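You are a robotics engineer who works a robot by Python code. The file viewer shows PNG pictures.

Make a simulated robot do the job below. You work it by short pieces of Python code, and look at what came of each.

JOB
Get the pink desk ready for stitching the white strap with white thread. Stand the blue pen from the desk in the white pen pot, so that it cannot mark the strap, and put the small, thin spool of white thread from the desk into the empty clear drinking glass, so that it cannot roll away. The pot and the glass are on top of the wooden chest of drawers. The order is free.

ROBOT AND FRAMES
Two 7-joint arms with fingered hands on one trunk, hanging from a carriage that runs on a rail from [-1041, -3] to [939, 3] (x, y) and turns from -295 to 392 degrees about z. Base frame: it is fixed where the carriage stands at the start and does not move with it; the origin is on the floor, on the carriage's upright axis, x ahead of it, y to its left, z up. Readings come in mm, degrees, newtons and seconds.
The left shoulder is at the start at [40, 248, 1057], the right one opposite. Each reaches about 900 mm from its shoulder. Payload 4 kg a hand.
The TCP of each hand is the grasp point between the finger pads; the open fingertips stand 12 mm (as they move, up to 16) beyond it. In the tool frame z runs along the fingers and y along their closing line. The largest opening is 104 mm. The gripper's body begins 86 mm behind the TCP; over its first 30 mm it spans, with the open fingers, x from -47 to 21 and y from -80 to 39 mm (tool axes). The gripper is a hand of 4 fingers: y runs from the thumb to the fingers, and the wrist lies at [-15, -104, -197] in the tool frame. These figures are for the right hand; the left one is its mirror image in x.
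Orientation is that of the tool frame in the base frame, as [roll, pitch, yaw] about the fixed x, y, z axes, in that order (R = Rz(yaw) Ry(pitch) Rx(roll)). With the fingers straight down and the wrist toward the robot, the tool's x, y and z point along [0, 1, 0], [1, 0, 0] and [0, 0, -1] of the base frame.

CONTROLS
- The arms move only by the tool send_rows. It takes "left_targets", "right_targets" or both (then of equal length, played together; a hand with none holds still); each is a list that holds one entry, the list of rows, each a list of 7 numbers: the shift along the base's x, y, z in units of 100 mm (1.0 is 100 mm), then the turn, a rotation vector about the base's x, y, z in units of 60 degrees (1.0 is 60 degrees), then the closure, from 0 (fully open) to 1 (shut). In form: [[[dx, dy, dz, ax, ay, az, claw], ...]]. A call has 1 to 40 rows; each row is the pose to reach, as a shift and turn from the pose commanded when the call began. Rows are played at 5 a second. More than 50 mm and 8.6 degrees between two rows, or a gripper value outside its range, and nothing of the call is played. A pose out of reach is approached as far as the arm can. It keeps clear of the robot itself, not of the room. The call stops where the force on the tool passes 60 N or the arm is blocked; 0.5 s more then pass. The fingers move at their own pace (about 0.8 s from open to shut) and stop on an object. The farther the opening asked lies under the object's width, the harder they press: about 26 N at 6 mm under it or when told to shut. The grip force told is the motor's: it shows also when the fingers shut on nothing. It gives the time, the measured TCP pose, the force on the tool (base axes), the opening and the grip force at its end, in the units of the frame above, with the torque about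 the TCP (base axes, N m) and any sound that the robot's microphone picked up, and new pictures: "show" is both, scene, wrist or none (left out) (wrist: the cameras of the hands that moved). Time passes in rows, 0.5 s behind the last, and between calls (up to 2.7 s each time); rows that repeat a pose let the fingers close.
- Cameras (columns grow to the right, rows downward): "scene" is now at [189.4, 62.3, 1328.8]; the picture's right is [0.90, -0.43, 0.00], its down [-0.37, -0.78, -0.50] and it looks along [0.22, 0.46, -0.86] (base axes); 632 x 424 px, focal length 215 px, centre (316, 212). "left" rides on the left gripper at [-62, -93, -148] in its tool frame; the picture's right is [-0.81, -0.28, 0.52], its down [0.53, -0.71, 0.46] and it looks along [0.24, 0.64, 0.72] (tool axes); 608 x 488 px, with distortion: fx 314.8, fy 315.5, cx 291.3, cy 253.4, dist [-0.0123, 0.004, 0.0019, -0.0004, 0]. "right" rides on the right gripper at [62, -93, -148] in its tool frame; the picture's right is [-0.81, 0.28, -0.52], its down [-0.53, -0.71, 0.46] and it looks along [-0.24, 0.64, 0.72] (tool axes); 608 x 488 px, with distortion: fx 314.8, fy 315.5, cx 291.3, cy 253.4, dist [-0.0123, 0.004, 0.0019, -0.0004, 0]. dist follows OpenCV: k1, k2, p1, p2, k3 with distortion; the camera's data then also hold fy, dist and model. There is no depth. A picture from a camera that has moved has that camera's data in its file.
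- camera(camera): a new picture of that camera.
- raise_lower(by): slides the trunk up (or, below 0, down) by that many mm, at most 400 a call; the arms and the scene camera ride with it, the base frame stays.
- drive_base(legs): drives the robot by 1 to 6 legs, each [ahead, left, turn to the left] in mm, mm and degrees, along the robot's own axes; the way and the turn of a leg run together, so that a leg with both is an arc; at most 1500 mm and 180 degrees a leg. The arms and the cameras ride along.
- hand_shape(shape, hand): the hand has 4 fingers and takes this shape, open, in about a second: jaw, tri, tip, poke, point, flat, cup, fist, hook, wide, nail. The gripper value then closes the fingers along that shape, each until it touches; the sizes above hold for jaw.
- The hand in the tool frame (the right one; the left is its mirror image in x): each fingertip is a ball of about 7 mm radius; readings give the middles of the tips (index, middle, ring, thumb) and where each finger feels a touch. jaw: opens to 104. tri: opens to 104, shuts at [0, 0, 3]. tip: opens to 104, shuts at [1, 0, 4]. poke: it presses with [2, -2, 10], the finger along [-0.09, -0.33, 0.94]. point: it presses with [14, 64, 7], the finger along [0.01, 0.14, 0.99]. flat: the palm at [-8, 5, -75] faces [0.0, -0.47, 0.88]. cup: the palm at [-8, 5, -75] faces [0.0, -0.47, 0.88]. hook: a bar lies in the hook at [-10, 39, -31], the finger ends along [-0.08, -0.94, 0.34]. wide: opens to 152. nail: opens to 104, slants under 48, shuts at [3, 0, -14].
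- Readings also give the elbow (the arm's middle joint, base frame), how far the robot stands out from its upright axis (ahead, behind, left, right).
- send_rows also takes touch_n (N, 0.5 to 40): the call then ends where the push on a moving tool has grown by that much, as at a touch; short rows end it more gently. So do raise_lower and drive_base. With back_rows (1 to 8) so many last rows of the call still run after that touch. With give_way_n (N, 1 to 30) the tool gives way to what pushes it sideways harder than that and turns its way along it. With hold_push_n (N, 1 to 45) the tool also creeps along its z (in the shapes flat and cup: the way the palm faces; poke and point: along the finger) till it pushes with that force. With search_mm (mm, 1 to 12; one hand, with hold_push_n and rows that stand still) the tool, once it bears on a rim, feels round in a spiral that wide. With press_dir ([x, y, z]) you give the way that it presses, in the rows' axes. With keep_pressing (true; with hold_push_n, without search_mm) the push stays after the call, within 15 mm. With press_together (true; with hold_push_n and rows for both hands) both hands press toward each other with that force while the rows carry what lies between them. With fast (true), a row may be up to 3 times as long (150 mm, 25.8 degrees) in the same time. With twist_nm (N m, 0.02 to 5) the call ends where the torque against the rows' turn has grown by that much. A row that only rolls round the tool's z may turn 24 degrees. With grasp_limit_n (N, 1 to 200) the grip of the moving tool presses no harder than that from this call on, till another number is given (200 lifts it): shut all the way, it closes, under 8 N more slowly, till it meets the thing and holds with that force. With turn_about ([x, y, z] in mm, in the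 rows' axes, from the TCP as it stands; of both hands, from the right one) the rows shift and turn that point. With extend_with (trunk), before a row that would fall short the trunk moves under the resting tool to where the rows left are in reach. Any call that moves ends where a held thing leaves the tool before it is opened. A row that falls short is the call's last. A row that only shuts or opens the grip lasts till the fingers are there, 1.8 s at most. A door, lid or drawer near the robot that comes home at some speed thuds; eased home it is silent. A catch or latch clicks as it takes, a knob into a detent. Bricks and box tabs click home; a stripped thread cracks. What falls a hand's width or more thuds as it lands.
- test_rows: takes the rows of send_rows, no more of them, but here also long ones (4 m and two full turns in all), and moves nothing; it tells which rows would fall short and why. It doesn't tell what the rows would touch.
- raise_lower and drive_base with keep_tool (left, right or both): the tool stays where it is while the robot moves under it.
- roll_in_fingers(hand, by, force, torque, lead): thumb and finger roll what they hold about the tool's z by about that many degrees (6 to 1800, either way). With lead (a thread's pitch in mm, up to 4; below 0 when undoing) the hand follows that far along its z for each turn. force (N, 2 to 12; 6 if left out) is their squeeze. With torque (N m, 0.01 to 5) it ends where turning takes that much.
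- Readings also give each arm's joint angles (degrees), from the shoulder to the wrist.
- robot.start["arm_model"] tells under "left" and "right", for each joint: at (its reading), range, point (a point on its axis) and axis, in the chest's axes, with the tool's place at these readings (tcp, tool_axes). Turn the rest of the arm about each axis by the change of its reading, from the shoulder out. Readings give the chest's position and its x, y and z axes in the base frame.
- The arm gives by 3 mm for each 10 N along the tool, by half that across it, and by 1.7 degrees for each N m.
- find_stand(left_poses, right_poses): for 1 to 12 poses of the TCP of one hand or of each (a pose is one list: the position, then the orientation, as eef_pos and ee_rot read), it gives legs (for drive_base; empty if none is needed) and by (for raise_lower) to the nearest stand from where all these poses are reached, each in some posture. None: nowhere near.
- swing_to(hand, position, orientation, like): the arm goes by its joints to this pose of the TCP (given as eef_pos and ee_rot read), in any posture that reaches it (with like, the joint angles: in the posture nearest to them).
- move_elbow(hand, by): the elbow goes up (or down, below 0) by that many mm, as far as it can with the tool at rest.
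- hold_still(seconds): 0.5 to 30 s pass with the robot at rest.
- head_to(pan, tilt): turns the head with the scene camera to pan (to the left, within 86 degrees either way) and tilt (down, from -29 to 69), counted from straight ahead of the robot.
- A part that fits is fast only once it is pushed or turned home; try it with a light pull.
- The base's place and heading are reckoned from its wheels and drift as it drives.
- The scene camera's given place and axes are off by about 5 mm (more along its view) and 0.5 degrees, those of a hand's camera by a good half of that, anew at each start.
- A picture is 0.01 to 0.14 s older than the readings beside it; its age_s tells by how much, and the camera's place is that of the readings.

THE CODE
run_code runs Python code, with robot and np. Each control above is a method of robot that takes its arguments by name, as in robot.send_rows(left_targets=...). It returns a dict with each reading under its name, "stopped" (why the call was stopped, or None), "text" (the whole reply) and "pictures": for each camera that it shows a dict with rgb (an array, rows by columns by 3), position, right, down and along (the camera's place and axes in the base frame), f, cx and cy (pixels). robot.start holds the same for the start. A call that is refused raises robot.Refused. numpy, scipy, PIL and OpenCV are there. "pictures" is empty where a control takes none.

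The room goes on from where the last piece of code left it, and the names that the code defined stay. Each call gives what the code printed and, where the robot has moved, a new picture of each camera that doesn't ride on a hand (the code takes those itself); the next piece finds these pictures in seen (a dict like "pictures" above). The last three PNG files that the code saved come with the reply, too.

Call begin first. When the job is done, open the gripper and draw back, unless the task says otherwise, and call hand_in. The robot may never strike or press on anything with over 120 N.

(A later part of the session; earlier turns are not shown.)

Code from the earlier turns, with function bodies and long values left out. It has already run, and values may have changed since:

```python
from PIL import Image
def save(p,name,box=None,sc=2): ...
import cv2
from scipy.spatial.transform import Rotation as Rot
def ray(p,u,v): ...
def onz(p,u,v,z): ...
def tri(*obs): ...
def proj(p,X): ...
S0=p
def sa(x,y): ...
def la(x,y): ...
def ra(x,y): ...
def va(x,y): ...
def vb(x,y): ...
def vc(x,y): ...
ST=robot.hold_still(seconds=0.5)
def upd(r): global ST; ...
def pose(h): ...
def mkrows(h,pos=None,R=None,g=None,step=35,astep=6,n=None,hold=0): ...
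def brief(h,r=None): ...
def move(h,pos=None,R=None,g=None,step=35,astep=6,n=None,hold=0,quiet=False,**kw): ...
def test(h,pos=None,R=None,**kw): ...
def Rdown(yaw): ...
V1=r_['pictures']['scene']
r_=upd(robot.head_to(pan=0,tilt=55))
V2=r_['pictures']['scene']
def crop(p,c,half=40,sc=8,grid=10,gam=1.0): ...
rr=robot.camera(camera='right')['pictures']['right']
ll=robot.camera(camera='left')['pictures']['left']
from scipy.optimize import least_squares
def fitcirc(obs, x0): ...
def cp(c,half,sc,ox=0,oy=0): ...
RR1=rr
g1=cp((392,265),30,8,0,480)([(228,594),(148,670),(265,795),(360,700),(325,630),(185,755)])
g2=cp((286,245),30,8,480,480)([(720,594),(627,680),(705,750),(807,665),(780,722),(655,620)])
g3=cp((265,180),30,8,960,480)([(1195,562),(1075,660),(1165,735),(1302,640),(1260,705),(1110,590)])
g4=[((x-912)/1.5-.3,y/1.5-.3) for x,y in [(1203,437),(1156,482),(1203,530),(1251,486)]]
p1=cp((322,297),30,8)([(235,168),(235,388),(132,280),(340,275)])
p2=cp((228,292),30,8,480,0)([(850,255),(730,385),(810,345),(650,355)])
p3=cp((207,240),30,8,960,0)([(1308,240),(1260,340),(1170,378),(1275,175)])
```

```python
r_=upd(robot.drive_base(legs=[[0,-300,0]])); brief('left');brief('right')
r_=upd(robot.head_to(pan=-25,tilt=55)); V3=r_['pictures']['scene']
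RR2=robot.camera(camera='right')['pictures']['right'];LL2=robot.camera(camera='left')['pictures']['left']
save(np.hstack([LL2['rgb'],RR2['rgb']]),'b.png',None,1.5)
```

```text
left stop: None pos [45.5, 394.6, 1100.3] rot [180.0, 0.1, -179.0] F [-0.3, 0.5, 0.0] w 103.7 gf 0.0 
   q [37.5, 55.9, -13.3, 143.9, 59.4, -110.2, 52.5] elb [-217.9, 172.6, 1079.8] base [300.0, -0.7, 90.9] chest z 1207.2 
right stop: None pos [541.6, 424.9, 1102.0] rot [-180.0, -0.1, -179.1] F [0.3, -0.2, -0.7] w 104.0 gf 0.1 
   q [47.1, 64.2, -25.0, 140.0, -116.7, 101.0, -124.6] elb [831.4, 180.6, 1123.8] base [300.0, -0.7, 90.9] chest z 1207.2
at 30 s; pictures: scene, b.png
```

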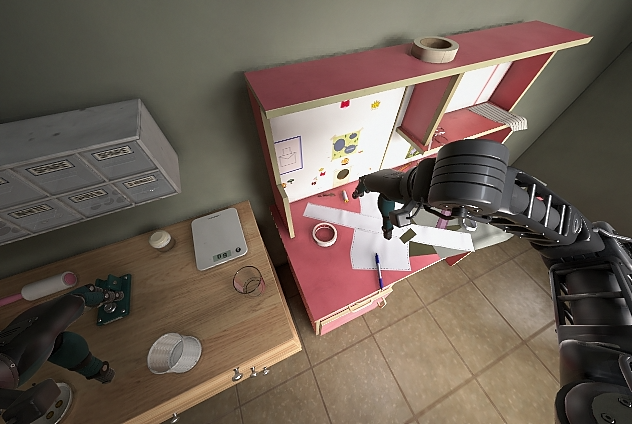

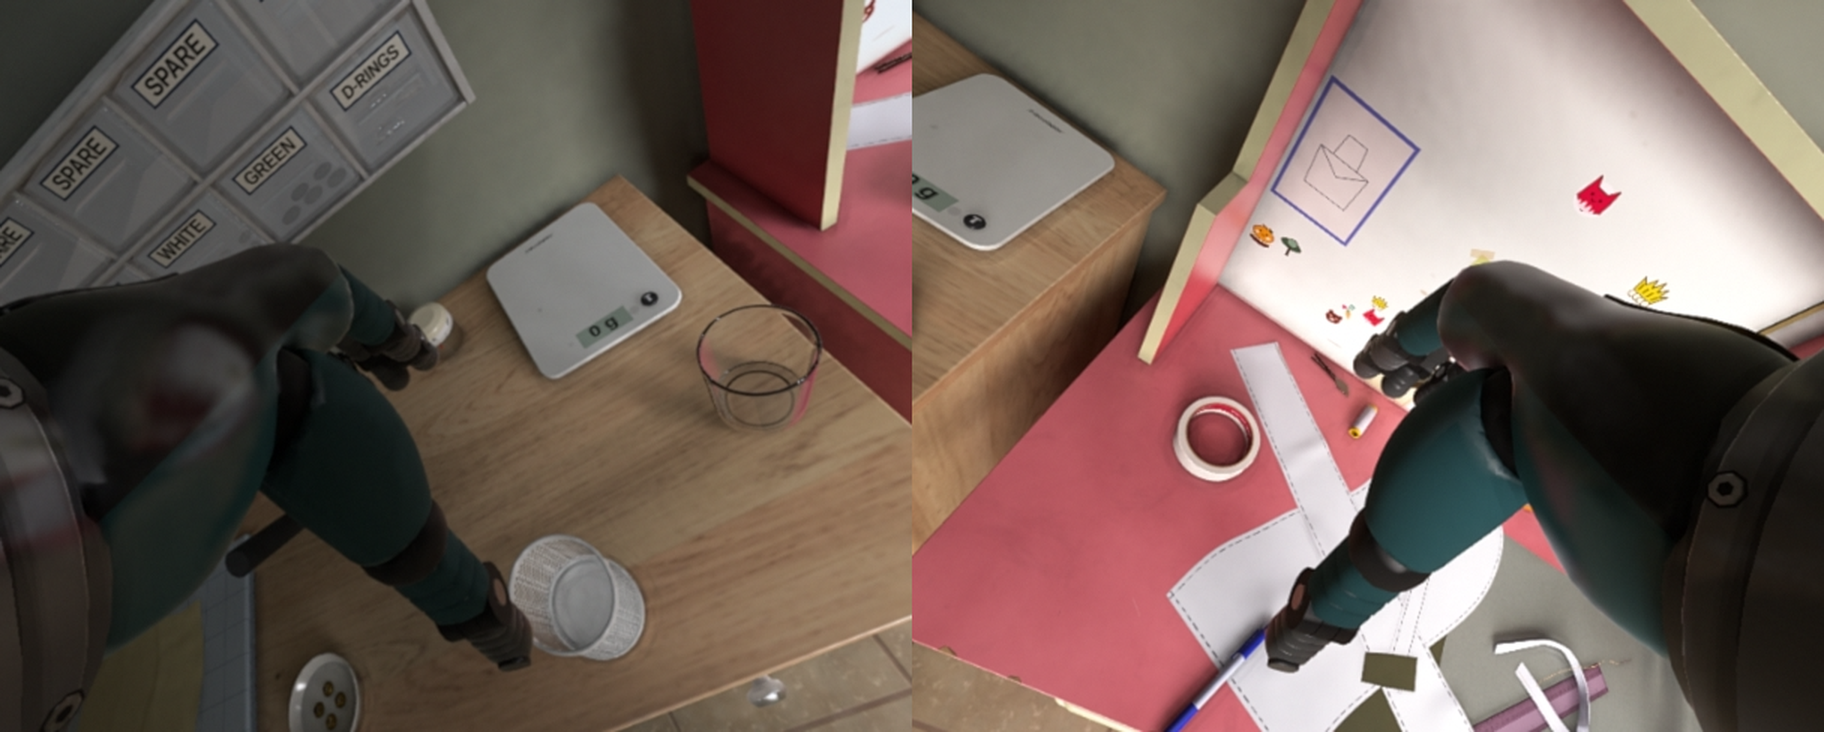

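```python
r_=upd(robot.hand_shape(shape='nail',hand='right')); print(r_['right_fingertips'],r_['right_grip_width'])
t=test('right',[630,375,920],Rdown(154))
if 'every row is in reach' in t['text']:
    r_=move('right',[630,375,920],Rdown(154),g=0.75,show='both',hold=2)
    print(r_['right_fingertips'])
    RR3=r_['pictures']['right'];save(RR3,'b.png',None,2)
```

```text
[[0.2, 57.8, 3.3], [-8.6, -4.2, -46.0], [-25.1, -7.0, -52.6], [-0.1, -58.5, 2.7]] 103.1
right hand would fall short: row 7, 8, 9, 10, 11 (row 7: joint 7 at its end (1 is at the shoulder); short by 15.0 mm and 5.0 degrees; another posture of the arm reaches the last pose; with extend_with the robot looks for a place from which the rows are in reach)
right fingertips at the last pose, as now bent (base frame): [[577.0, 399.0, 917.0], [637.0, 381.0, 966.0], [647.0, 394.0, 973.0], [683.0, 349.0, 918.0]]
at 31 s; pictures: scene
```

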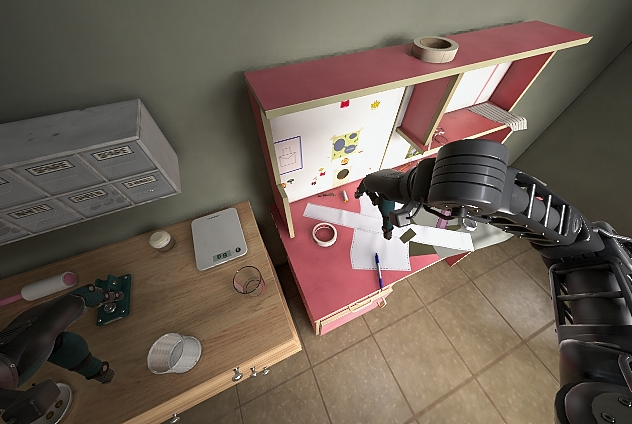

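```python
AM=robot.start['arm_model']
def fk(h,q,chest=None,heading=None):
    m=AM[h];T=np.eye(4);pts=[]
    for i in range(7):
        a=np.array(m['axis'][i]);a=a/np.linalg.norm(a);p=np.array(m['point'][i])
        pts.append(T[:3,:3]@p+T[:3,3])
        R=Rot.from_rotvec(a*np.radians(q[i]-m['at'][i])).as_matrix()
        E=np.eye(4);E[:3,:3]=R;E[:3,3]=p-R@p;T=T@E
    P=T[:3,:3]@np.array(m['tcp'])+T[:3,3];Rm=T[:3,:3]@np.array(m['tool_axes']).T
    if chest is None: chest=ST['chest position']
    if heading is None: heading=ST['robot x, y, heading'][2]
    C=Rot.from_euler('z',heading,degrees=True).as_matrix()
    return C@P+chest,Rot.from_matrix(C@Rm),np.array(pts)@C.T+chest
for h in('left','right'):
    P,R,pts=fk(h,ST[h+'_joint angles']);print(P,R.as_euler('xyz',degrees=True),ST[h+'_eef_pos'],ST[h+'_ee_rot']);print(pts)
def ik(h,P,R,q0,chest=None,heading=None,w=0.02):
    rg=np.array(AM[h]['range']);q0=np.clip(np.array(q0,float),rg[:,0]+1,rg[:,1]-1)
    def f(q):
        p,r,_=fk(h,q,chest,heading)
        return np.r_[p-P,(r*R.inv()).as_rotvec(degrees=True)*4,w*(q-q0)]
    s=least_squares(f,q0,bounds=(rg[:,0],rg[:,1]))
    return s.x,np.linalg.norm(s.fun[:6])
def iks(h,P,R,chest=None,heading=None):
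    for q0 in ([40,50,-20,100,60,-80,50],[40,50,-20,100,-120,80,-120],[40,50,-20,100,-120,80,120],[40,50,-20,100,60,-80,-60]):
        q,e=ik(h,np.array(P,float),R,q0,chest,heading);_,_,pts=fk(h,q,chest,heading)
        print('  ',q,round(e,1),'elb',pts[3],'wr',pts[5])
def Rax(z,y=None,x=None):
    z=np.array(z,float);z/=np.linalg.norm(z)
    if y is not None:
        y=np.array(y,float);y-=z*(y@z);y/=np.linalg.norm(y);x=np.cross(y,z)
    else:
        x=np.array(x,float);x-=z*(x@z);x/=np.linalg.norm(x);y=np.cross(z,x)
    return Rot.from_matrix(np.array([x,y,z]).T)
print('pen 154');iks('right',[630,375,750],Rdown(154))
print('pen -26');iks('right',[630,375,750],Rdown(-26))
print('spool 154');iks('right',[690,730,750],Rdown(154),[400,0,1100])
print('pot');iks('right',[10,392,900],Rax([-1,0.3,-0.25],x=[0,0,1]),[100,0,1207])
print('pot x down');iks('right',[10,392,900],Rax([-1,0.3,-0.25],x=[0,0,-1]),[100,0,1207])
```

```text
[  45.9  394.  1099.9] [ 180.    -0.  -179.2] [45.7, 394.7, 1100.4] [180.0, 0.1, -179.0]
[[ 122.9   37.4 1207.2]
 [  51.1   36.3 1207.2]
 [ -30.    68.2 1163.9]
 [-215.7  170.1 1076.5]
 [-144.6  227.4 1149.1]
 [  32.6  289.3 1297.2]
 [  32.1  322.4 1253.3]]
[ 542.9  423.4 1101.2] [-180.     0.  -179.2] [541.8, 425.0, 1102.0] [-180.0, -0.1, -179.1]
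[[ 475.8   43.  1207.2]
 [ 547.6   44.1 1207.2]
 [ 634.8   76.6 1178.3]
 [ 832.   179.6 1123.5]
 [ 753.6  243.  1182. ]
 [ 559.3  319.3 1298.4]
 [ 558.9  352.4 1254.5]]
pen 154
   [-21.5  51.5   1.8 110.6  79.2 -60.5 -58.2] 0.0 elb [ 802.9    3.  1008.7] wr [730.3 342.8 947.2]
   [  95.7   77.4 -147.   116.6 -135.9    7.9 -172. ] 48.2 elb [ 859.2  138.5 1190.2] wr [690.7 308.4 930.9]
   [ -19.9   38.9    8.6  110.6 -108.6   71.9  118.5] 0.0 elb [755.9  -8.9 962.1] wr [730.4 342.7 947.2]
   [-19.8  38.9   8.6 110.5  71.4 -71.9 -61.5] 0.0 elb [755.9  -8.8 962.1] wr [730.4 342.8 947.2]
pen -26
   [  34.5   52.8  -66.   108.1   45.8 -115.   168. ] 0.0 elb [ 786.9  182.  1034. ] wr [529.6 407.3 947.2]
   [  34.5   52.8  -66.1  108.2 -134.2  115.   -12. ] 0.0 elb [ 787.   182.1 1034.2] wr [529.7 407.3 947.2]
   [  41.9   54.4  -75.   108.2 -129.5  111.8   -8.8] 0.0 elb [ 791.7  196.4 1053.8] wr [529.7 407.3 947.2]
   [  98.9   37.5 -147.   108.9   83.3  -76.  -172. ] 5.5 elb [ 727.5  315.5 1223. ] wr [526.3 402.3 946.4]
spool 154
   [ 71.5  15.2 -24.   10.7  64.8 -72.6 -82.2] 5.6 elb [ 715.6  354.1 1026.2] wr [788.3 690.3 948.2]
   [ 104.7   35.8 -147.    78.8 -100.     0.3 -172. ] 116.3 elb [ 819.4  317.3 1144.6] wr [723.4 569.8 917.6]
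   [  71.4   14.9  -21.1   10.7 -118.1   72.9   97.7] 5.5 elb [ 715.5  354.1 1026.4] wr [788.3 690.3 948.1]
   [ 71.5  15.  -21.9  10.6  62.7 -72.8 -82.3] 5.6 elb [ 715.4  354.1 1026.4] wr [788.3 690.3 948.1]
pot
   [-28.1  -4.  -28.9 122.2  17.1 -22.8  47.9] 0.0 elb [312.1 -84.9 909.7] wr [167.1 235.9 931.4]
   [ -27.8   -3.4  -29.2  122.2 -164.    22.6 -130.5] 0.0 elb [315.5 -83.4 908.6] wr [167.1 235.9 931.3]
   [ -2.9  25.5 -52.8 122.2 -36.8 -30.9 131.8] 0.0 elb [464.9  49.  902.9] wr [167.  235.9 931.3]
   [-37.1 -23.  -21.  122.2  38.4 -32.4  10.1] 0.0 elb [ 213.1 -113.   955. ] wr [167.1 235.9 931.4]
pot x down
   [ 64.7  37.6 -98.1 100.1 160.  -41.3 172. ] 0.0 elb [ 517.4  294.2 1085.3] wr [220.3 437.9 960.5]
   [ 19.6  21.9 -40.5 100.1 -75.7  70.9  23.1] 0.0 elb [448.  170.8 924. ] wr [220.4 437.8 960.4]
   [ 13.1  13.2 -30.3 100.1 -85.3  80.8  24.8] 0.0 elb [404.8 142.9 901.7] wr [220.4 437.8 960.5]
   [  13.1   13.1  -30.3  100.    94.7  -80.7 -155.2] 0.0 elb [404.7 142.9 901.7] wr [220.3 437.9 960.5]
at 31 s; pictures: none, as the robot has not moved
```

```python
q0=np.array(ST['right_joint angles'])
Pt=np.array([680,260,1020.]);Rt=Rdown(140)
q1,e=ik('right',Pt,Rt,[10,55,-10,125,75,-75,-40]);print(q1,e)
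for s_ in np.linspace(0,1,11):
    P,R,pts=fk('right',q0+(q1-q0)*s_);print(round(s_,1),P,'cam',P+R.apply([62,-93,-148]),'elb',pts[3],'wr',pts[5])
print('hutch top front', tri((V3,266,110),(V2,1308/2.5,287/2.5),(V1,318,95)))
print('hutch top far', tri((V3,593,38),(V1,582,57)))
```

```text
[ -18.1   30.2   56.8  143.    90.7 -114.3  -31.8] 0.01178121319271232
0.0 [ 542.9  423.4 1101.2] cam [ 482.2  329.5 1249.2] elb [ 832.   179.6 1123.5] wr [ 559.3  319.3 1298.4]
0.1 [ 428.1  384.2 1139.5] cam [ 476.7  307.7 1301.3] elb [ 824.5  178.9 1100.1] wr [ 568.4  316.5 1300. ]
0.2 [ 367.4  334.2 1239.8] cam [ 509.3  301.6 1354.7] elb [ 816.5  173.6 1076.1] wr [ 581.9  313.6 1299.4]
0.3 [ 386.8  312.7 1364.5] cam [ 571.2  317.6 1383.4] elb [ 808.1  163.8 1052. ] wr [ 599.7  310.1 1296.2]
0.4 [ 476.   338.5 1457.1] cam [ 639.7  346.3 1370.4] elb [ 799.3  149.2 1028.7] wr [ 620.9  305.3 1290.1]
0.5 [ 594.7  400.  1473.8] cam [ 691.2  368.5 1318.6] elb [ 790.1  130.2 1007. ] wr [ 644.9  298.3 1281.1]
0.6 [ 694.7  462.9 1407.1] cam [ 713.7  367.1 1249.5] elb [780.2 106.8 987.6] wr [ 670.6  288.2 1269.6]
0.7 [ 744.5  490.8 1286.2] cam [ 711.9  335.9 1189.5] elb [769.8  79.5 971.3] wr [ 697.   274.3 1256.3]
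0.8 [ 741.6  462.4 1158.6] cam [ 701.7  281.3 1156.4] elb [758.7  48.8 958.8] wr [ 723.   255.8 1242.2]
0.9 [ 709.2  379.1 1064.3] cam [ 698.8  216.2 1152.3] elb [746.7  15.3 950.7] wr [ 747.6  232.5 1228.7]
1.0 [ 680.  260. 1020.] cam [ 711.4  152.7 1168. ] elb [734.  -20.3 947.6] wr [ 769.6  204.4 1217.2]
hutch top front (array([ 402.3,  643.5, 1250.8]), [2.3, 3.9, 2.5])
hutch top far (array([1424. ,  624. , 1254.1]), [0.3, 0.3])
at 31 s; pictures: none, as the robot has not moved
```

```python
Pt=np.array([660,330,970.]);Rt=Rdown(140)
q1,e=ik('right',Pt,Rt,[20,70,-10,125,75,-75,-40],w=0.05);print(q1,e)
print(np.array([fk('right',q0+(q1-q0)*s_)[0] for s_ in np.linspace(0,1,11)]).T)
def swing(h,P,R,like):
    r=upd(robot.swing_to(hand=h,position=[float(x) for x in P],orientation=[float(x) for x in R.as_euler('xyz',degrees=True)],like=[float(x) for x in like]));brief(h,r);return r
try:
    swing('right',Pt,Rt,q1)
except robot.Refused as ex: print('refused',ex)
RR3=robot.camera(camera='right')['pictures']['right'];save(RR3,'b.png',None,2)
```

```text
[ 44.2 118.6 -62.8 136.4 122.2 -35.  -45.9] 0.15187584111203595
[[ 542.9  480.2  428.7  395.3  388.8  416.3  476.6  554.6  625.1  663.5  660. ]
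 [ 423.4  363.2  304.8  282.2  312.   383.3  461.1  505.   490.4  422.   330.1]
 [1101.2 1079.6 1101.9 1159.3 1221.9 1254.4 1235.2 1167.3 1077.1 1001.3  970. ]]
right stop: None pos [660.9, 330.0, 969.1] rot [179.8, 0.1, -129.7] F [-0.2, -0.2, 0.4] w 104.4 gf 0.2 
   q [46.5, 118.4, -64.9, 136.3, 121.9, -35.8, -46.5] elb [848.9, -35.0, 1307.8] base [300.5, -0.7, 90.9] chest z 1207.1
at 37 s; pictures: scene, b.png
```

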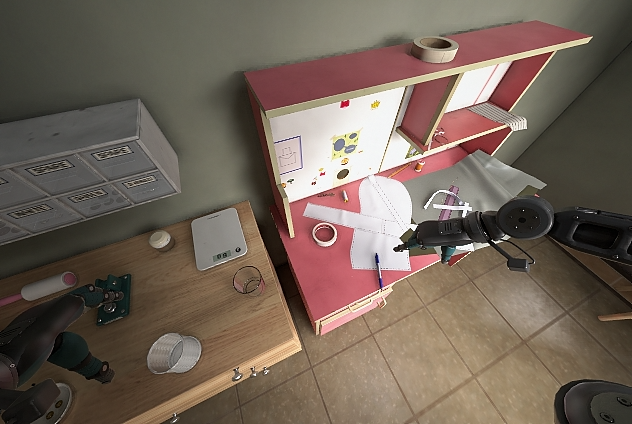

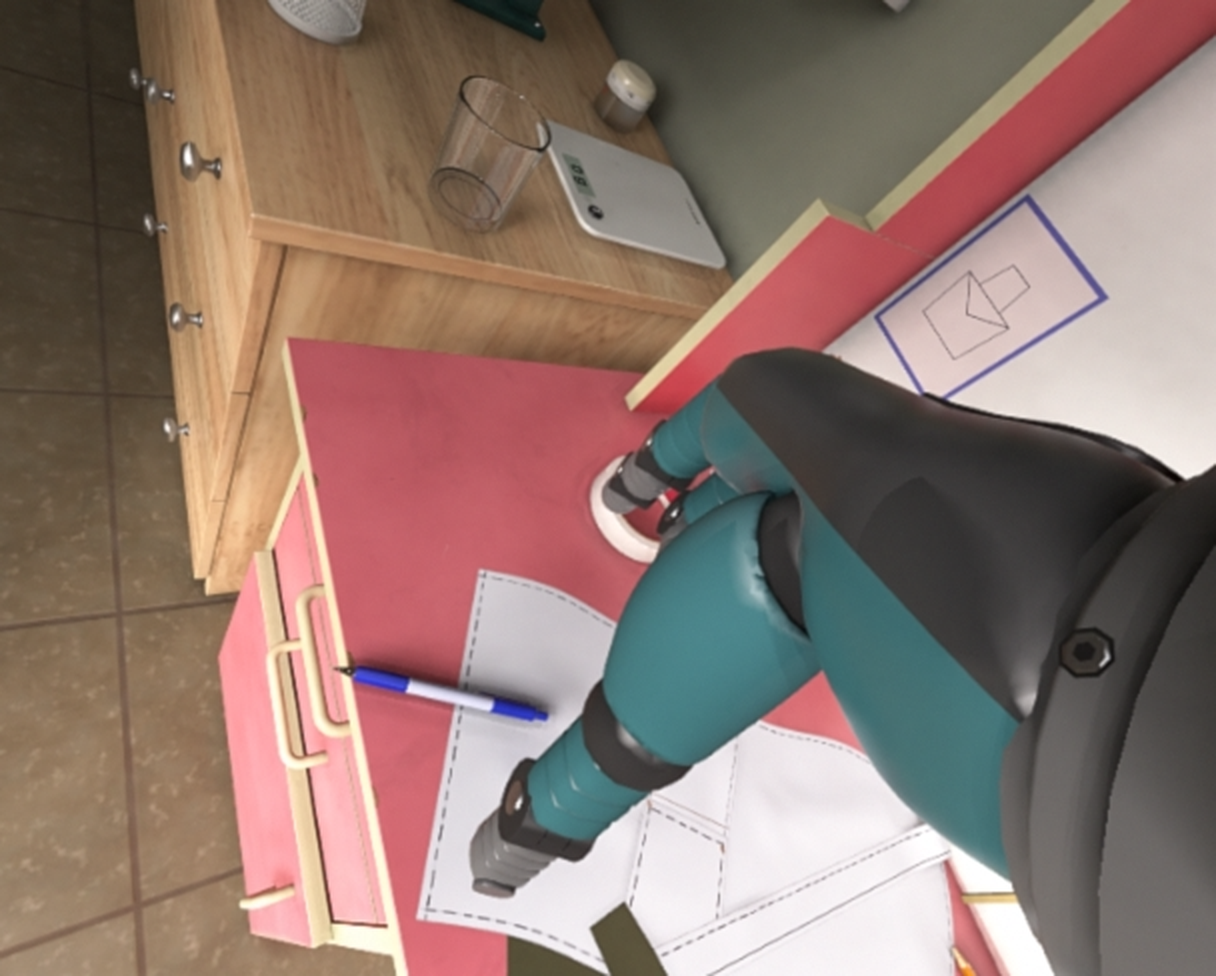

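```python
r_=move('right',[640,350,860],Rdown(154),show='wrist',hold=2);RR4=r_['pictures']['right']
r_=move('right',[660,400,810],Rdown(154),show='wrist',hold=2);RR5=r_['pictures']['right']
save(RR4,'a.png',None,2);save(RR5,'b.png',None,2)
```

```text
right stop: None pos [638.6, 350.3, 859.8] rot [-179.9, -0.3, -116.4] F [-0.2, -0.8, -0.5] w 104.4 gf 0.0 
   q [39.2, 99.4, -70.2, 125.4, 112.8, -33.6, -57.0] elb [871.3, 42.3, 1233.4] base [300.5, -0.6, 90.9] chest z 1207.1 
right stop: None pos [661.5, 400.5, 809.2] rot [-180.0, 0.2, -115.8] F [-1.2, -0.3, -0.6] w 104.4 gf 0.1 
   q [38.4, 88.2, -70.2, 110.6, 114.2, -36.3, -63.7] elb [871.8, 84.4, 1185.3] base [300.4, -0.6, 90.9] chest z 1207.1
at 39 s; pictures: scene, a.png, b.png
```

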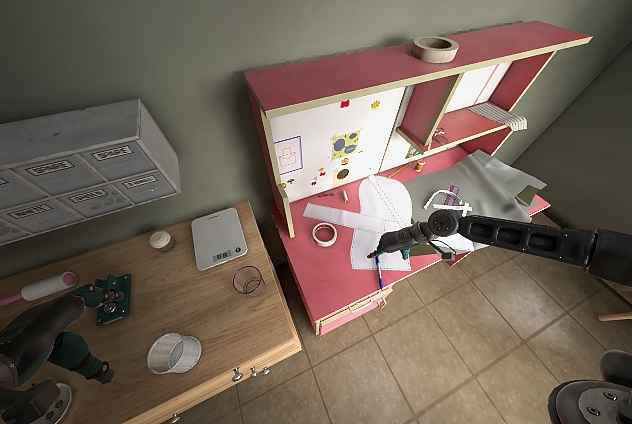

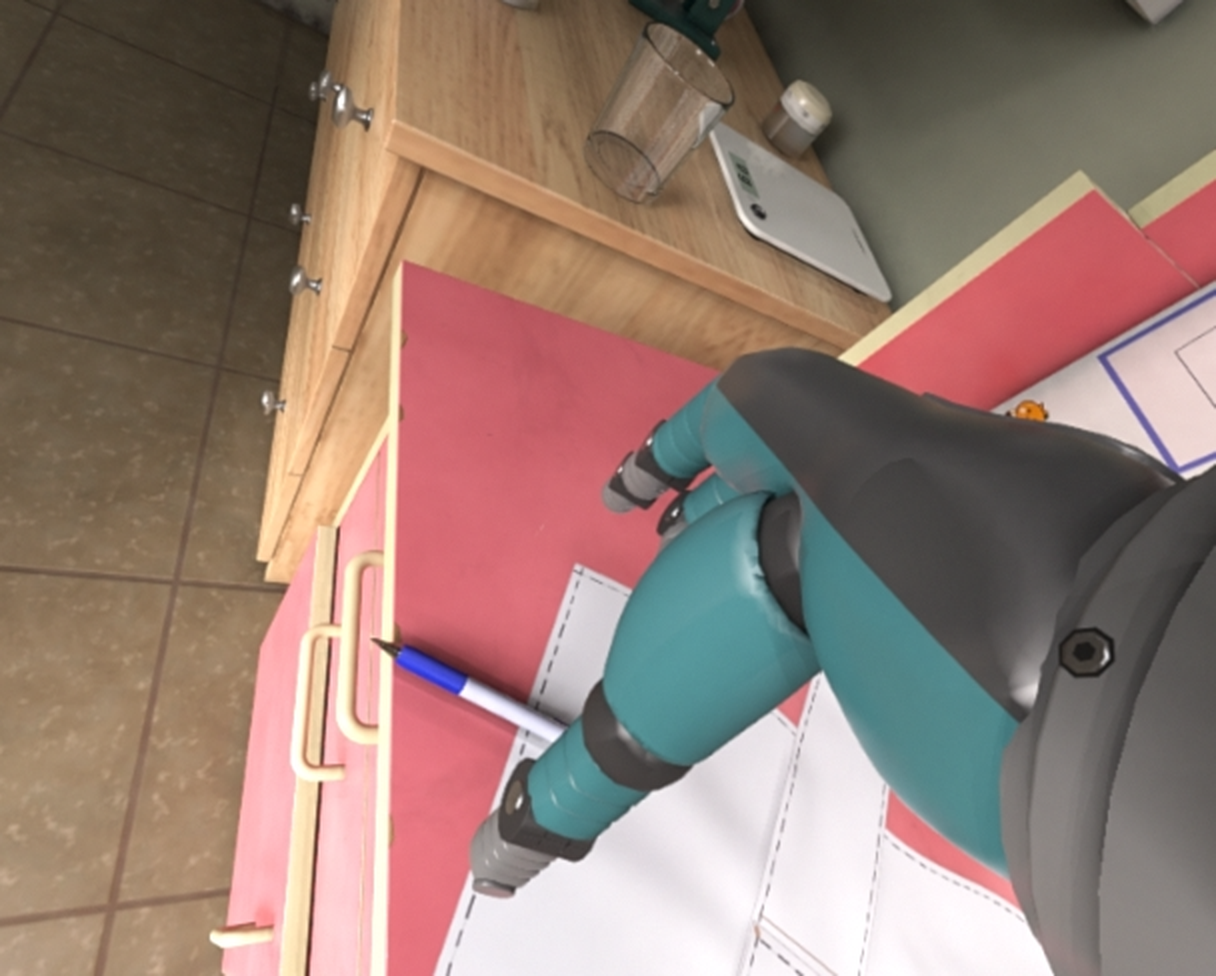

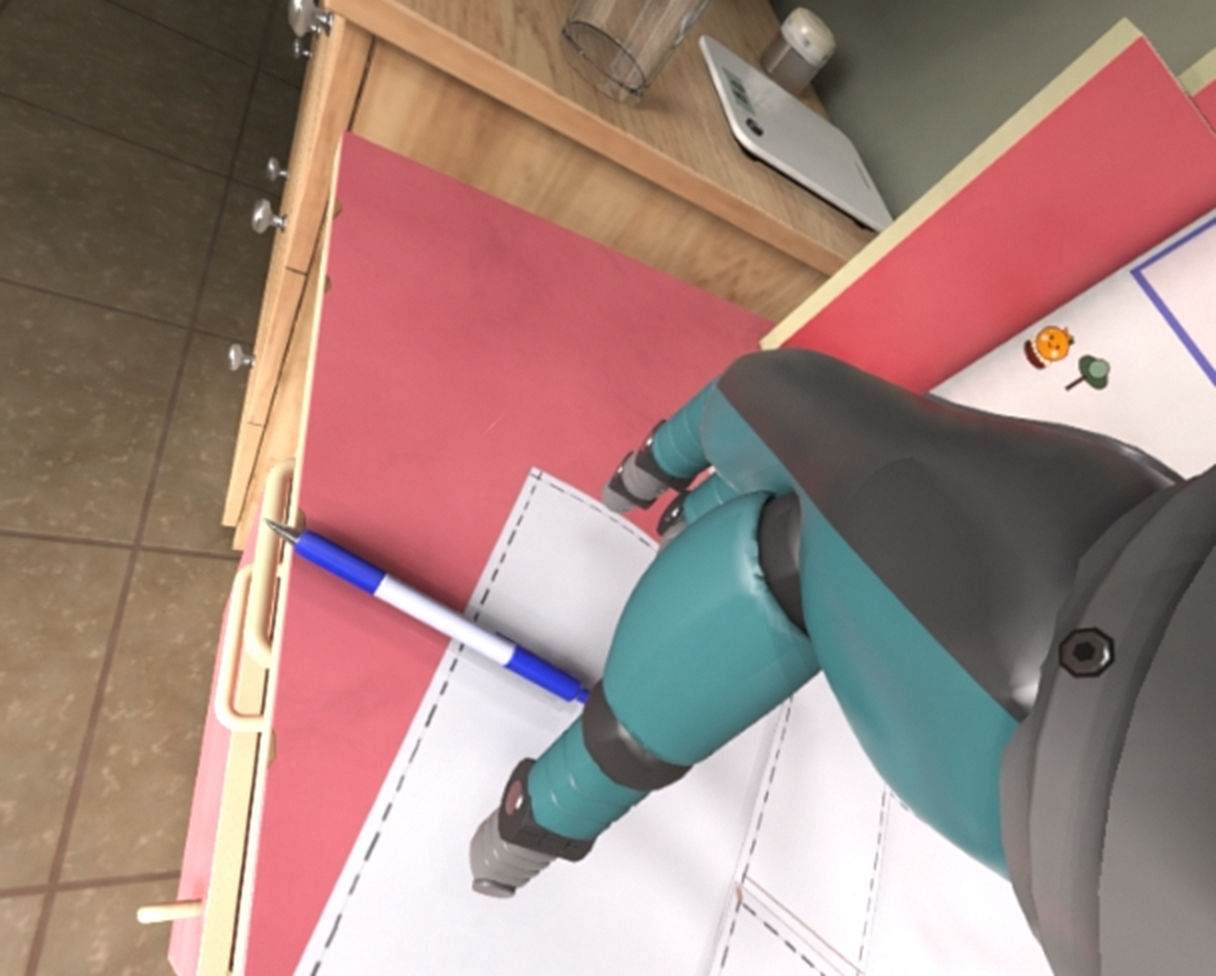

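```python
def h2(p,x,y): return (p,x/2-.25,y/2-.25)
tip=tri(h2(RR3,333,669),h2(RR4,371,638),h2(RR5,265,520));print('tip',tip)
gr=tri(h2(RR3,408,685),h2(RR4,464,686),h2(RR5,381,585));print('grip end',gr)
g0=tri(h2(RR3,354,673),h2(RR4,399,654),h2(RR5,299,540));print('grip start',g0)
w=tri(h2(RR3,493,705),h2(RR5,511,657));print('white end',w)
print('back',onz(*h2(RR3,549,717),752))
print('desk corner',tri(h2(RR3,288,339),h2(RR4,403,262),h2(RR5,345,131)))
print('cloth corner',tri(h2(RR3,479,569),h2(RR4,576,563),h2(RR5,532,466)))
print('chest corner',tri(h2(RR3,252,214),h2(RR4,396,120)))
for z in(745,750,755):
    print(z,[onz(*h2(RR5,*q),z) for q in [(265,520),(299,540),(381,585),(511,657),(580,693)]])
print('edge',onz(*h2(RR5,297,520),745),onz(*h2(RR5,268,760),745),'cloth edge',onz(*h2(RR5,465,608),745),onz(*h2(RR5,448,645),745))
print('dia',np.linalg.norm(onz(*h2(RR5,347,551),750)-onz(*h2(RR5,335,575),750)))
P,R=pose('right')
for t_ in ST['right_fingertips']: print(t_,proj(RR5,P+R.apply(t_))*2)
```

```text
tip (array([606. , 319.4, 740.2]), [0.8, 1.2, 0.3])
grip end (array([624.4, 361.3, 737.7]), [0.2, 0.3, 0.4])
grip start (array([610.8, 331.6, 737.7]), [0.0, 0.2, 0.2])
white end (array([648.4, 413.3, 736.3]), [0.2, 0.2])
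back [666.3 441.6 752. ]
desk corner (array([364.1, 329. , 736.5]), [0.4, 0.7, 0.4])
cloth corner (array([554.8, 430.1, 735.6]), [0.3, 0.6, 0.4])
chest corner (array([295. , 308.4, 780.6]), [0.7, 0.7])
745 [array([608.8, 319.1, 745. ]), array([614.5, 330.4, 745. ]), array([627.8, 359. , 745. ]), array([651.1, 408.7, 745. ]), array([663.8, 437.8, 745. ])]
750 [array([611.4, 318.7, 750. ]), array([617. , 329.8, 750. ]), array([629.9, 357.6, 750. ]), array([652.6, 406.2, 750. ]), array([665.1, 434.6, 750. ])]
755 [array([613.9, 318.3, 755. ]), array([619.4, 329.1, 755. ]), array([632. , 356.3, 755. ]), array([654.2, 403.7, 755. ]), array([666.4, 431.4, 755. ])]
edge [607.1 329.  745. ] [685.2 329.2 745. ] cloth edge [633.4 390.6 745. ] [648.  383.8 745. ]
dia 9.893379855940697
[0.2, 58.2, 2.2] [625.2 490.5]
[-9.1, -4.3, -46.8] [713.8 598.9]
[-24.7, -7.7, -55.4] [789.  631.9]
[-0.3, -60.1, 2.0] [509.3 850.6]
at 39 s; pictures: none, as the robot has not moved
```

```python
r_=move('right',[540,375,790],Rdown(155),g=0.78,hold=4);print(r_['right_fingertips'])
r_=move('right',[540,375,760],Rdown(155),hold=1)
r_=move('right',[540,375,722],Rdown(155),step=2,touch_n=2.5,show='wrist');print(r_['text'])
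RR6=r_['pictures']['right'];save(RR6,'b.png',None,2)
```

```text
right stop: None pos [538.7, 374.4, 792.6] rot [-179.9, 0.3, -115.1] F [-0.4, 0.0, -0.2] w 22.6 gf 0.1 
   q [36.9, 78.9, -71.9, 122.3, 80.2, -32.6, -28.7] elb [858.4, 110.4, 1141.3] base [300.4, -0.7, 90.9] chest z 1207.1 
[[2.9, 18.3, -13.5], [-9.1, -4.3, -46.8], [-24.6, -7.0, -56.1], [1.8, -18.2, -16.3]]
right stop: None pos [540.4, 374.5, 758.7] rot [-179.8, -0.2, -115.1] F [-0.7, -0.8, 0.5] w 22.7 gf 0.0 
   q [34.7, 75.8, -73.2, 118.0, 79.6, -30.3, -31.0] elb [850.7, 117.9, 1124.2] base [300.5, -0.7, 90.9] chest z 1207.1 
right stop: stopped in row 16 (right hand): the force on the tool changed by as much as was asked; the commanded pose now lies on the row's line, as far along as the tool got pos [540.5, 375.6, 733.5] rot [179.7, -0.2, -115.1] F [0.3, -0.5, 1.3] w 22.8 gf 0.1 
   q [32.9, 73.4, -74.1, 114.2, 80.4, -27.7, -34.3] elb [848.4, 124.9, 1112.7] base [300.5, -0.7, 90.9] chest z 1207.1 
t: 45.8
left_eef_pos: [45.7, 394.7, 1100.3]
left_ee_rot: [180.0, 0.1, -179.0]
left_contact_force: [0.0, 0.0, 0.2]
left_ft_torque: [-0.01, -0.01, -0.02]
left_grip_width: 103.7
left_grip_force: 0.0
left_shape: jaw
left_fingertips: [[-5.8, 57.9, 2.9], [10.9, 59.4, 3.8], [28.3, 60.8, 0.5], [-0.2, -59.1, 1.9]]
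left_joint angles: [37.6, 56.0, -13.4, 143.8, 59.5, -110.1, 52.6]
left_elbow: [-219.5, 172.3, 1077.8]
right_eef_pos: [540.5, 375.6, 733.5]
right_ee_rot: [179.7, -0.2, -115.1]
right_contact_force: [0.3, -0.5, 1.3]
right_ft_torque: [0.02, -0.03, 0.0]
right_grip_width: 22.8
right_grip_force: 0.1
right_shape: nail
right_fingertips: [[2.7, 18.8, -14.5], [-9.1, -4.3, -46.8], [-25.5, -6.7, -55.0], [1.7, -19.5, -14.6]]
right_touch: [[6.0, 14.5, -6.9], -, -, -]
right_joint angles: [32.9, 73.4, -74.1, 114.2, 80.4, -27.7, -34.3]
right_elbow: [848.4, 124.9, 1112.7]
right joints allow a turn about the tool's z of: [0.0, -180.0]
trunk travel left (down, up): [-330.0, 433.0]
robot x, y, heading: [300.5, -0.7, 90.9]
stands out: [474.0, 94.0, 594.0, 624.0]
chest position: [300.0, 0.2, 1207.1]
chest axes: [[-0.0164, 0.9999, 0.0], [-0.9999, -0.0164, 0.0], [0.0, 0.0, 1.0]]
head pan, tilt: [-25.0, 55.0]
stopped in row 16 (right hand): the force on the tool changed by as much as was asked; the commanded pose now lies on the row's line, as far along as the tool got
at 46 s; pictures: scene, b.png
```

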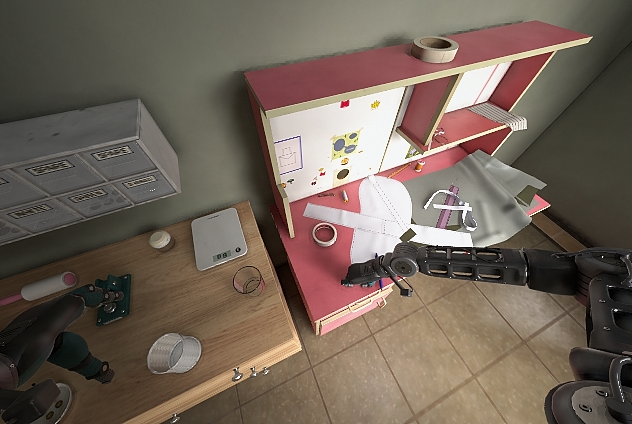

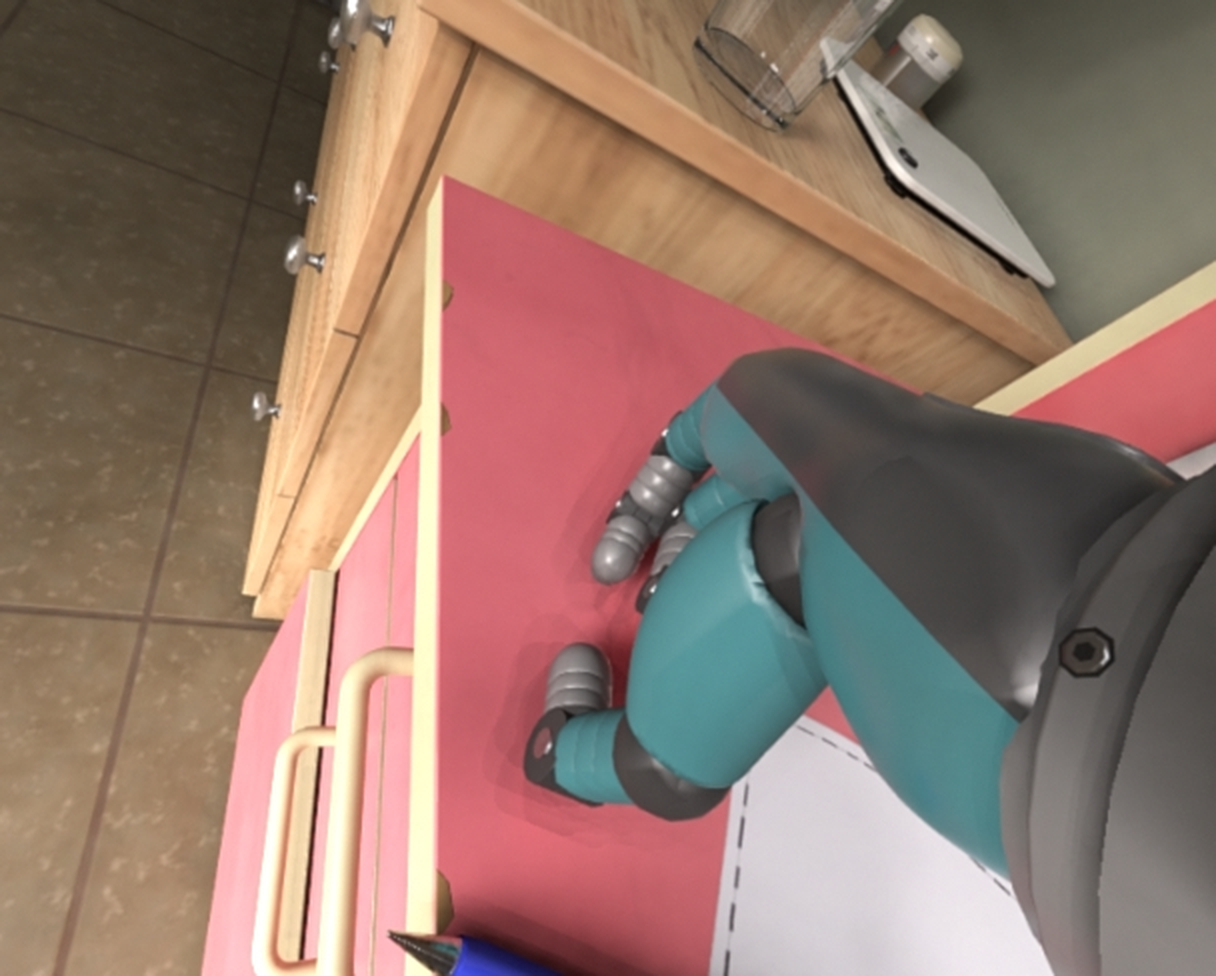

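```python
P,R=pose('right')
for t_ in ST['right_fingertips']: print(t_,proj(RR6,P+R.apply(t_))*2+.5)
print('tip',onz(*h2(RR6,387,933),745.4),'desk corner',onz(*h2(RR6,444,177),740.4),[onz(*h2(p_,*q),740.4) for p_,q in((RR3,(288,339)),(RR4,(403,262)),(RR5,(345,131)))])
move('right',[540,375,775],Rdown(155.3))
Rg=Rdown(155.3)
G=np.array([625.,353.3,745.4])
Tp=G-Rg.apply([2.3,0,0]);Tp[2]=765
move('right',[Tp[0],Tp[1],775],Rg)
r_=move('right',[Tp[0],Tp[1],752],Rg,step=8,hold=2,show='wrist',touch_n=3);RR7=r_['pictures']['right']
def mark(p,pts,sc=2,box=None):
    a=np.array(Image.fromarray(p['rgb']).resize((p['rgb'].shape[1]*sc,p['rgb'].shape[0]*sc),Image.BICUBIC))
    for X in pts:
        u,v=(proj(p,X)+.5)*sc-.5;cv2.circle(a,(int(round(u)),int(round(v))),3,(0,255,0),-1)
    if box: a=a[box[1]*sc:box[3]*sc,box[0]*sc:box[2]*sc]
    return a
P,R=pose('right')
save(mark(RR7,[P+R.apply(ST['right_fingertips'][i]) for i in(0,3)]+[G,[608.8,319.1,745.2],[651.1,408.7,745.2]],4,(170,200,420,440)),'b.png',None,1)
```

```text
[2.7, 18.8, -14.5] [618.8 553.7]
[-9.1, -4.3, -46.8] [712.2 599.3]
[-25.5, -6.7, -55.0] [788.9 631. ]
[1.7, -19.5, -14.6] [585.8 671.8]
tip [606.6 319.3 745.4] desk corner [369.9 329.3 740.4] [array([367.9, 327.9, 740.4]), array([368. , 327.6, 740.4]), array([370.6, 328.9, 740.4])]
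right stop: None pos [539.6, 374.4, 775.0] rot [-179.8, 0.2, -114.6] F [-0.5, -0.3, -0.1] w 22.8 gf 0.0 
   q [34.9, 77.4, -71.8, 120.1, 80.1, -31.6, -30.8] elb [856.5, 116.1, 1131.2] base [300.4, -0.7, 90.9] chest z 1207.1 
right stop: None pos [626.8, 355.2, 774.2] rot [179.7, -0.2, -114.6] F [0.4, 0.2, 0.5] w 22.8 gf 0.0 
   q [30.9, 88.4, -71.0, 116.4, 108.5, -28.1, -61.3] elb [871.3, 81.4, 1180.8] base [300.4, -0.7, 90.9] chest z 1207.1 
right stop: None pos [625.1, 354.2, 751.1] rot [-179.8, 0.1, -114.6] F [-0.4, 0.2, 0.7] w 22.8 gf 0.1 
   q [29.7, 85.6, -71.8, 114.0, 105.8, -26.6, -60.8] elb [869.2, 84.6, 1166.7] base [300.5, -0.7, 90.9] chest z 1207.1
at 49 s; pictures: scene, b.png
```

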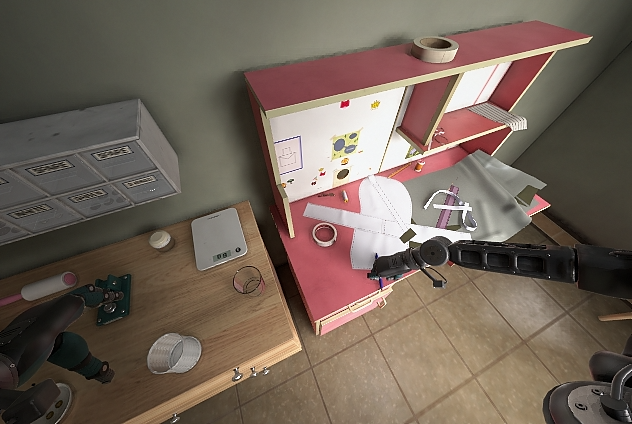

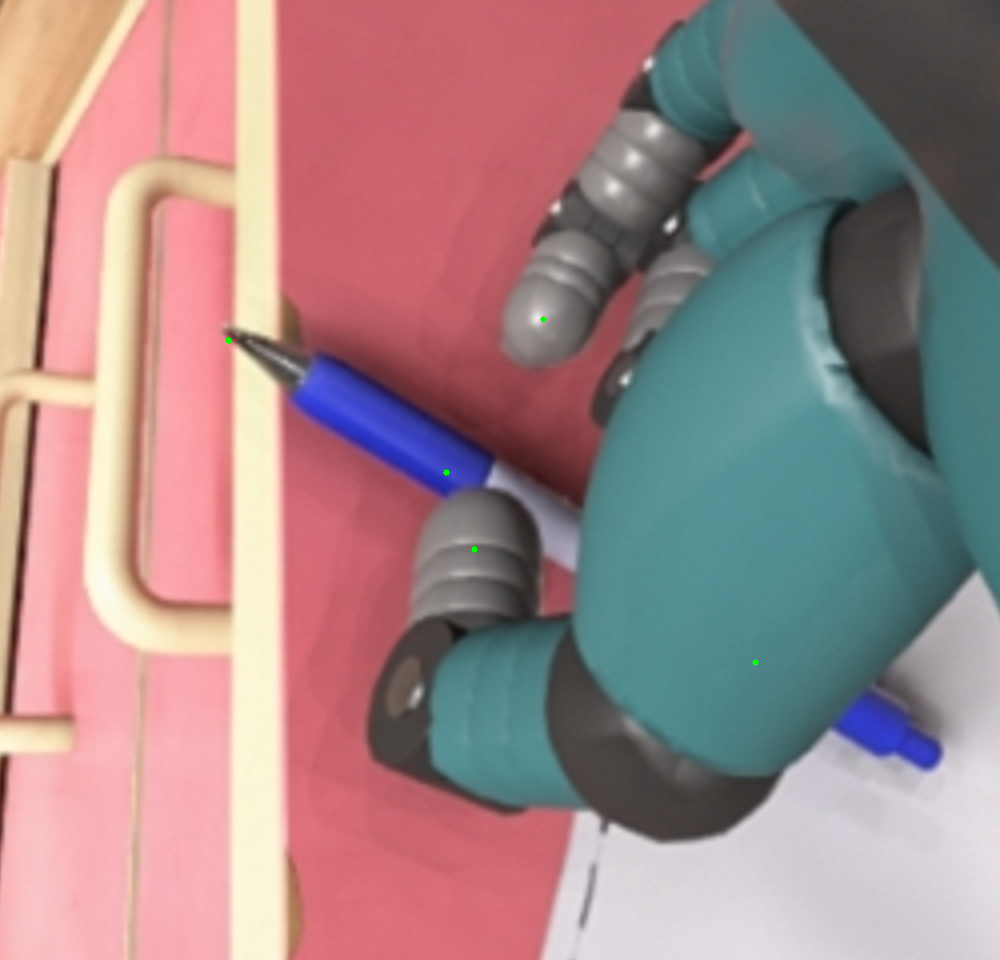

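```python
def c4(p,x,y,box=(170,200)): return (p,box[0]+(x+.5)/4-.5,box[1]+(y+.5)/4-.5)
a=onz(*c4(RR7,306,378),745.5);b=onz(*c4(RR7,482,477),745.5);c=onz(*c4(RR7,938,760),746);t_=onz(*c4(RR7,224,328),745.5)
print(t_,a,b,c,np.degrees(np.arctan2(*(c-a)[1::-1])),np.linalg.norm(c-t_))
u=(c-t_)/np.linalg.norm(c-t_)
G=b-u*6;print(G)
yaw=np.degrees(np.arctan2(*(c-a)[1::-1]))+90
Rg=Rdown(yaw);Tp=G-Rg.apply([2.3,0,0])
move('right',[Tp[0],Tp[1],742],Rg,step=4,hold=2,touch_n=3)
r_=move('right',[Tp[0],Tp[1],730],Rg,step=1.5,touch_n=2.5,show='wrist');RR8=r_['pictures']['right']
print(r_.get('right_touch'),r_['right_fingertips'])
P,R=pose('right')
save(mark(RR8,[P+R.apply(ST['right_fingertips'][i]) for i in(0,3)]+[G],4,(170,200,420,440)),'b.png',None,1)
```

```text
[607.1 318.4 745.5] [613.  330.9 745.5] [625.2 359.5 745.5] [666.6 445.4 746. ] 64.91476355698352 140.29290500719827
[622.6 354.1 745.5]
right stop: None pos [622.8, 358.2, 743.4] rot [-179.8, 0.2, -115.0] F [0.1, 0.1, -0.2] w 22.8 gf 0.1 
   q [29.3, 84.2, -72.1, 112.7, 104.8, -25.9, -60.3] elb [863.1, 90.3, 1157.0] base [300.4, -0.7, 90.9] chest z 1207.1 
right stop: stopped in row 10 (right hand): the force on the tool changed by as much as was asked; the commanded pose now lies on the row's line, as far along as the tool got pos [624.5, 357.1, 733.7] rot [179.8, -0.3, -115.0] F [-0.1, 1.0, 2.1] w 22.3 gf 0.1 
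   q [28.3, 83.2, -72.1, 111.0, 107.5, -25.6, -63.4] elb [864.5, 93.1, 1152.2] base [300.4, -0.7, 90.9] chest z 1207.1 
[[5.4, 13.9, -7.6], None, None, None] [[3.4, 17.7, -14.3], [-9.1, -4.3, -46.8], [-25.5, -6.7, -55.0], [1.7, -19.5, -14.6]]
at 53 s; pictures: scene, b.png
```

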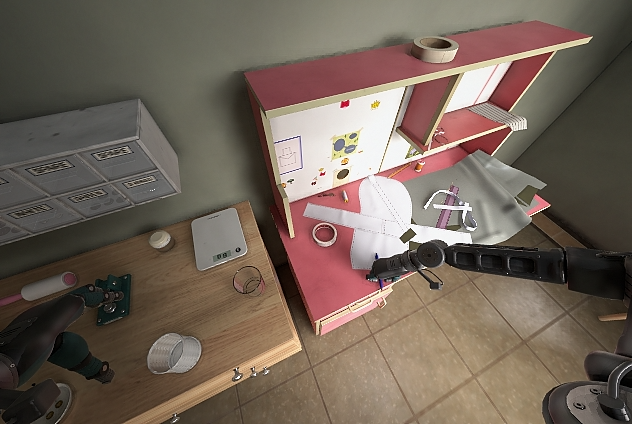

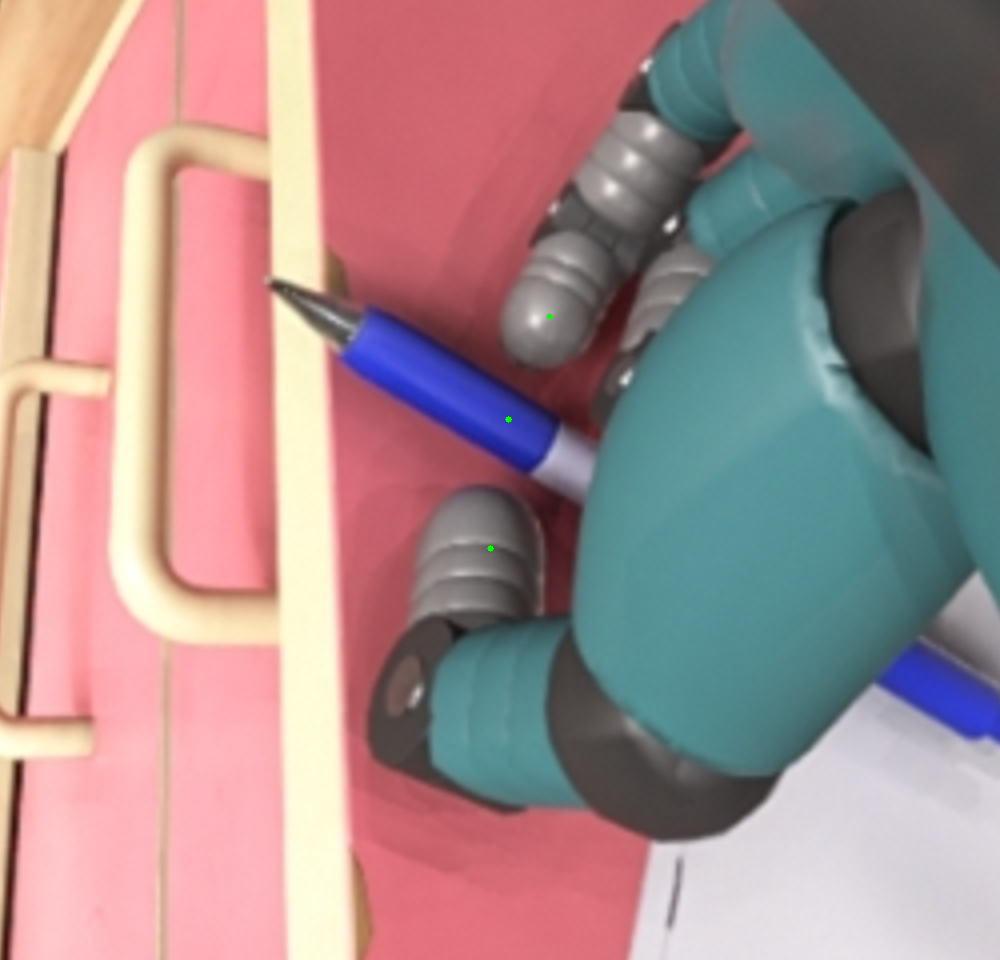

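```python
r_=move('right',g=1.0,n=1,hold=5,grasp_limit_n=5,hold_push_n=3,show='wrist');RR9=r_['pictures']['right']
print(r_.get('right_touch'),r_['right_fingertips'])
save(mark(RR9,[],3,(150,180,500,480)),'b.png',None,1)
```

```text
right stop: None pos [624.5, 356.4, 732.6] rot [179.8, -0.3, -115.0] F [0.7, 0.4, 2.4] w 5.4 gf 4.7 
   q [28.2, 83.1, -72.1, 110.9, 107.5, -25.4, -63.5] elb [864.5, 93.1, 1152.2] base [300.5, -0.7, 90.9] chest z 1207.1 
[[3.5, 5.0, -10.6], None, None, [3.1, -7.1, -13.8]] [[4.1, 6.8, -13.6], [-7.6, -3.2, -55.9], [-25.7, -5.6, -62.1], [2.8, -12.0, -15.9]]
at 55 s; pictures: scene, b.png
```

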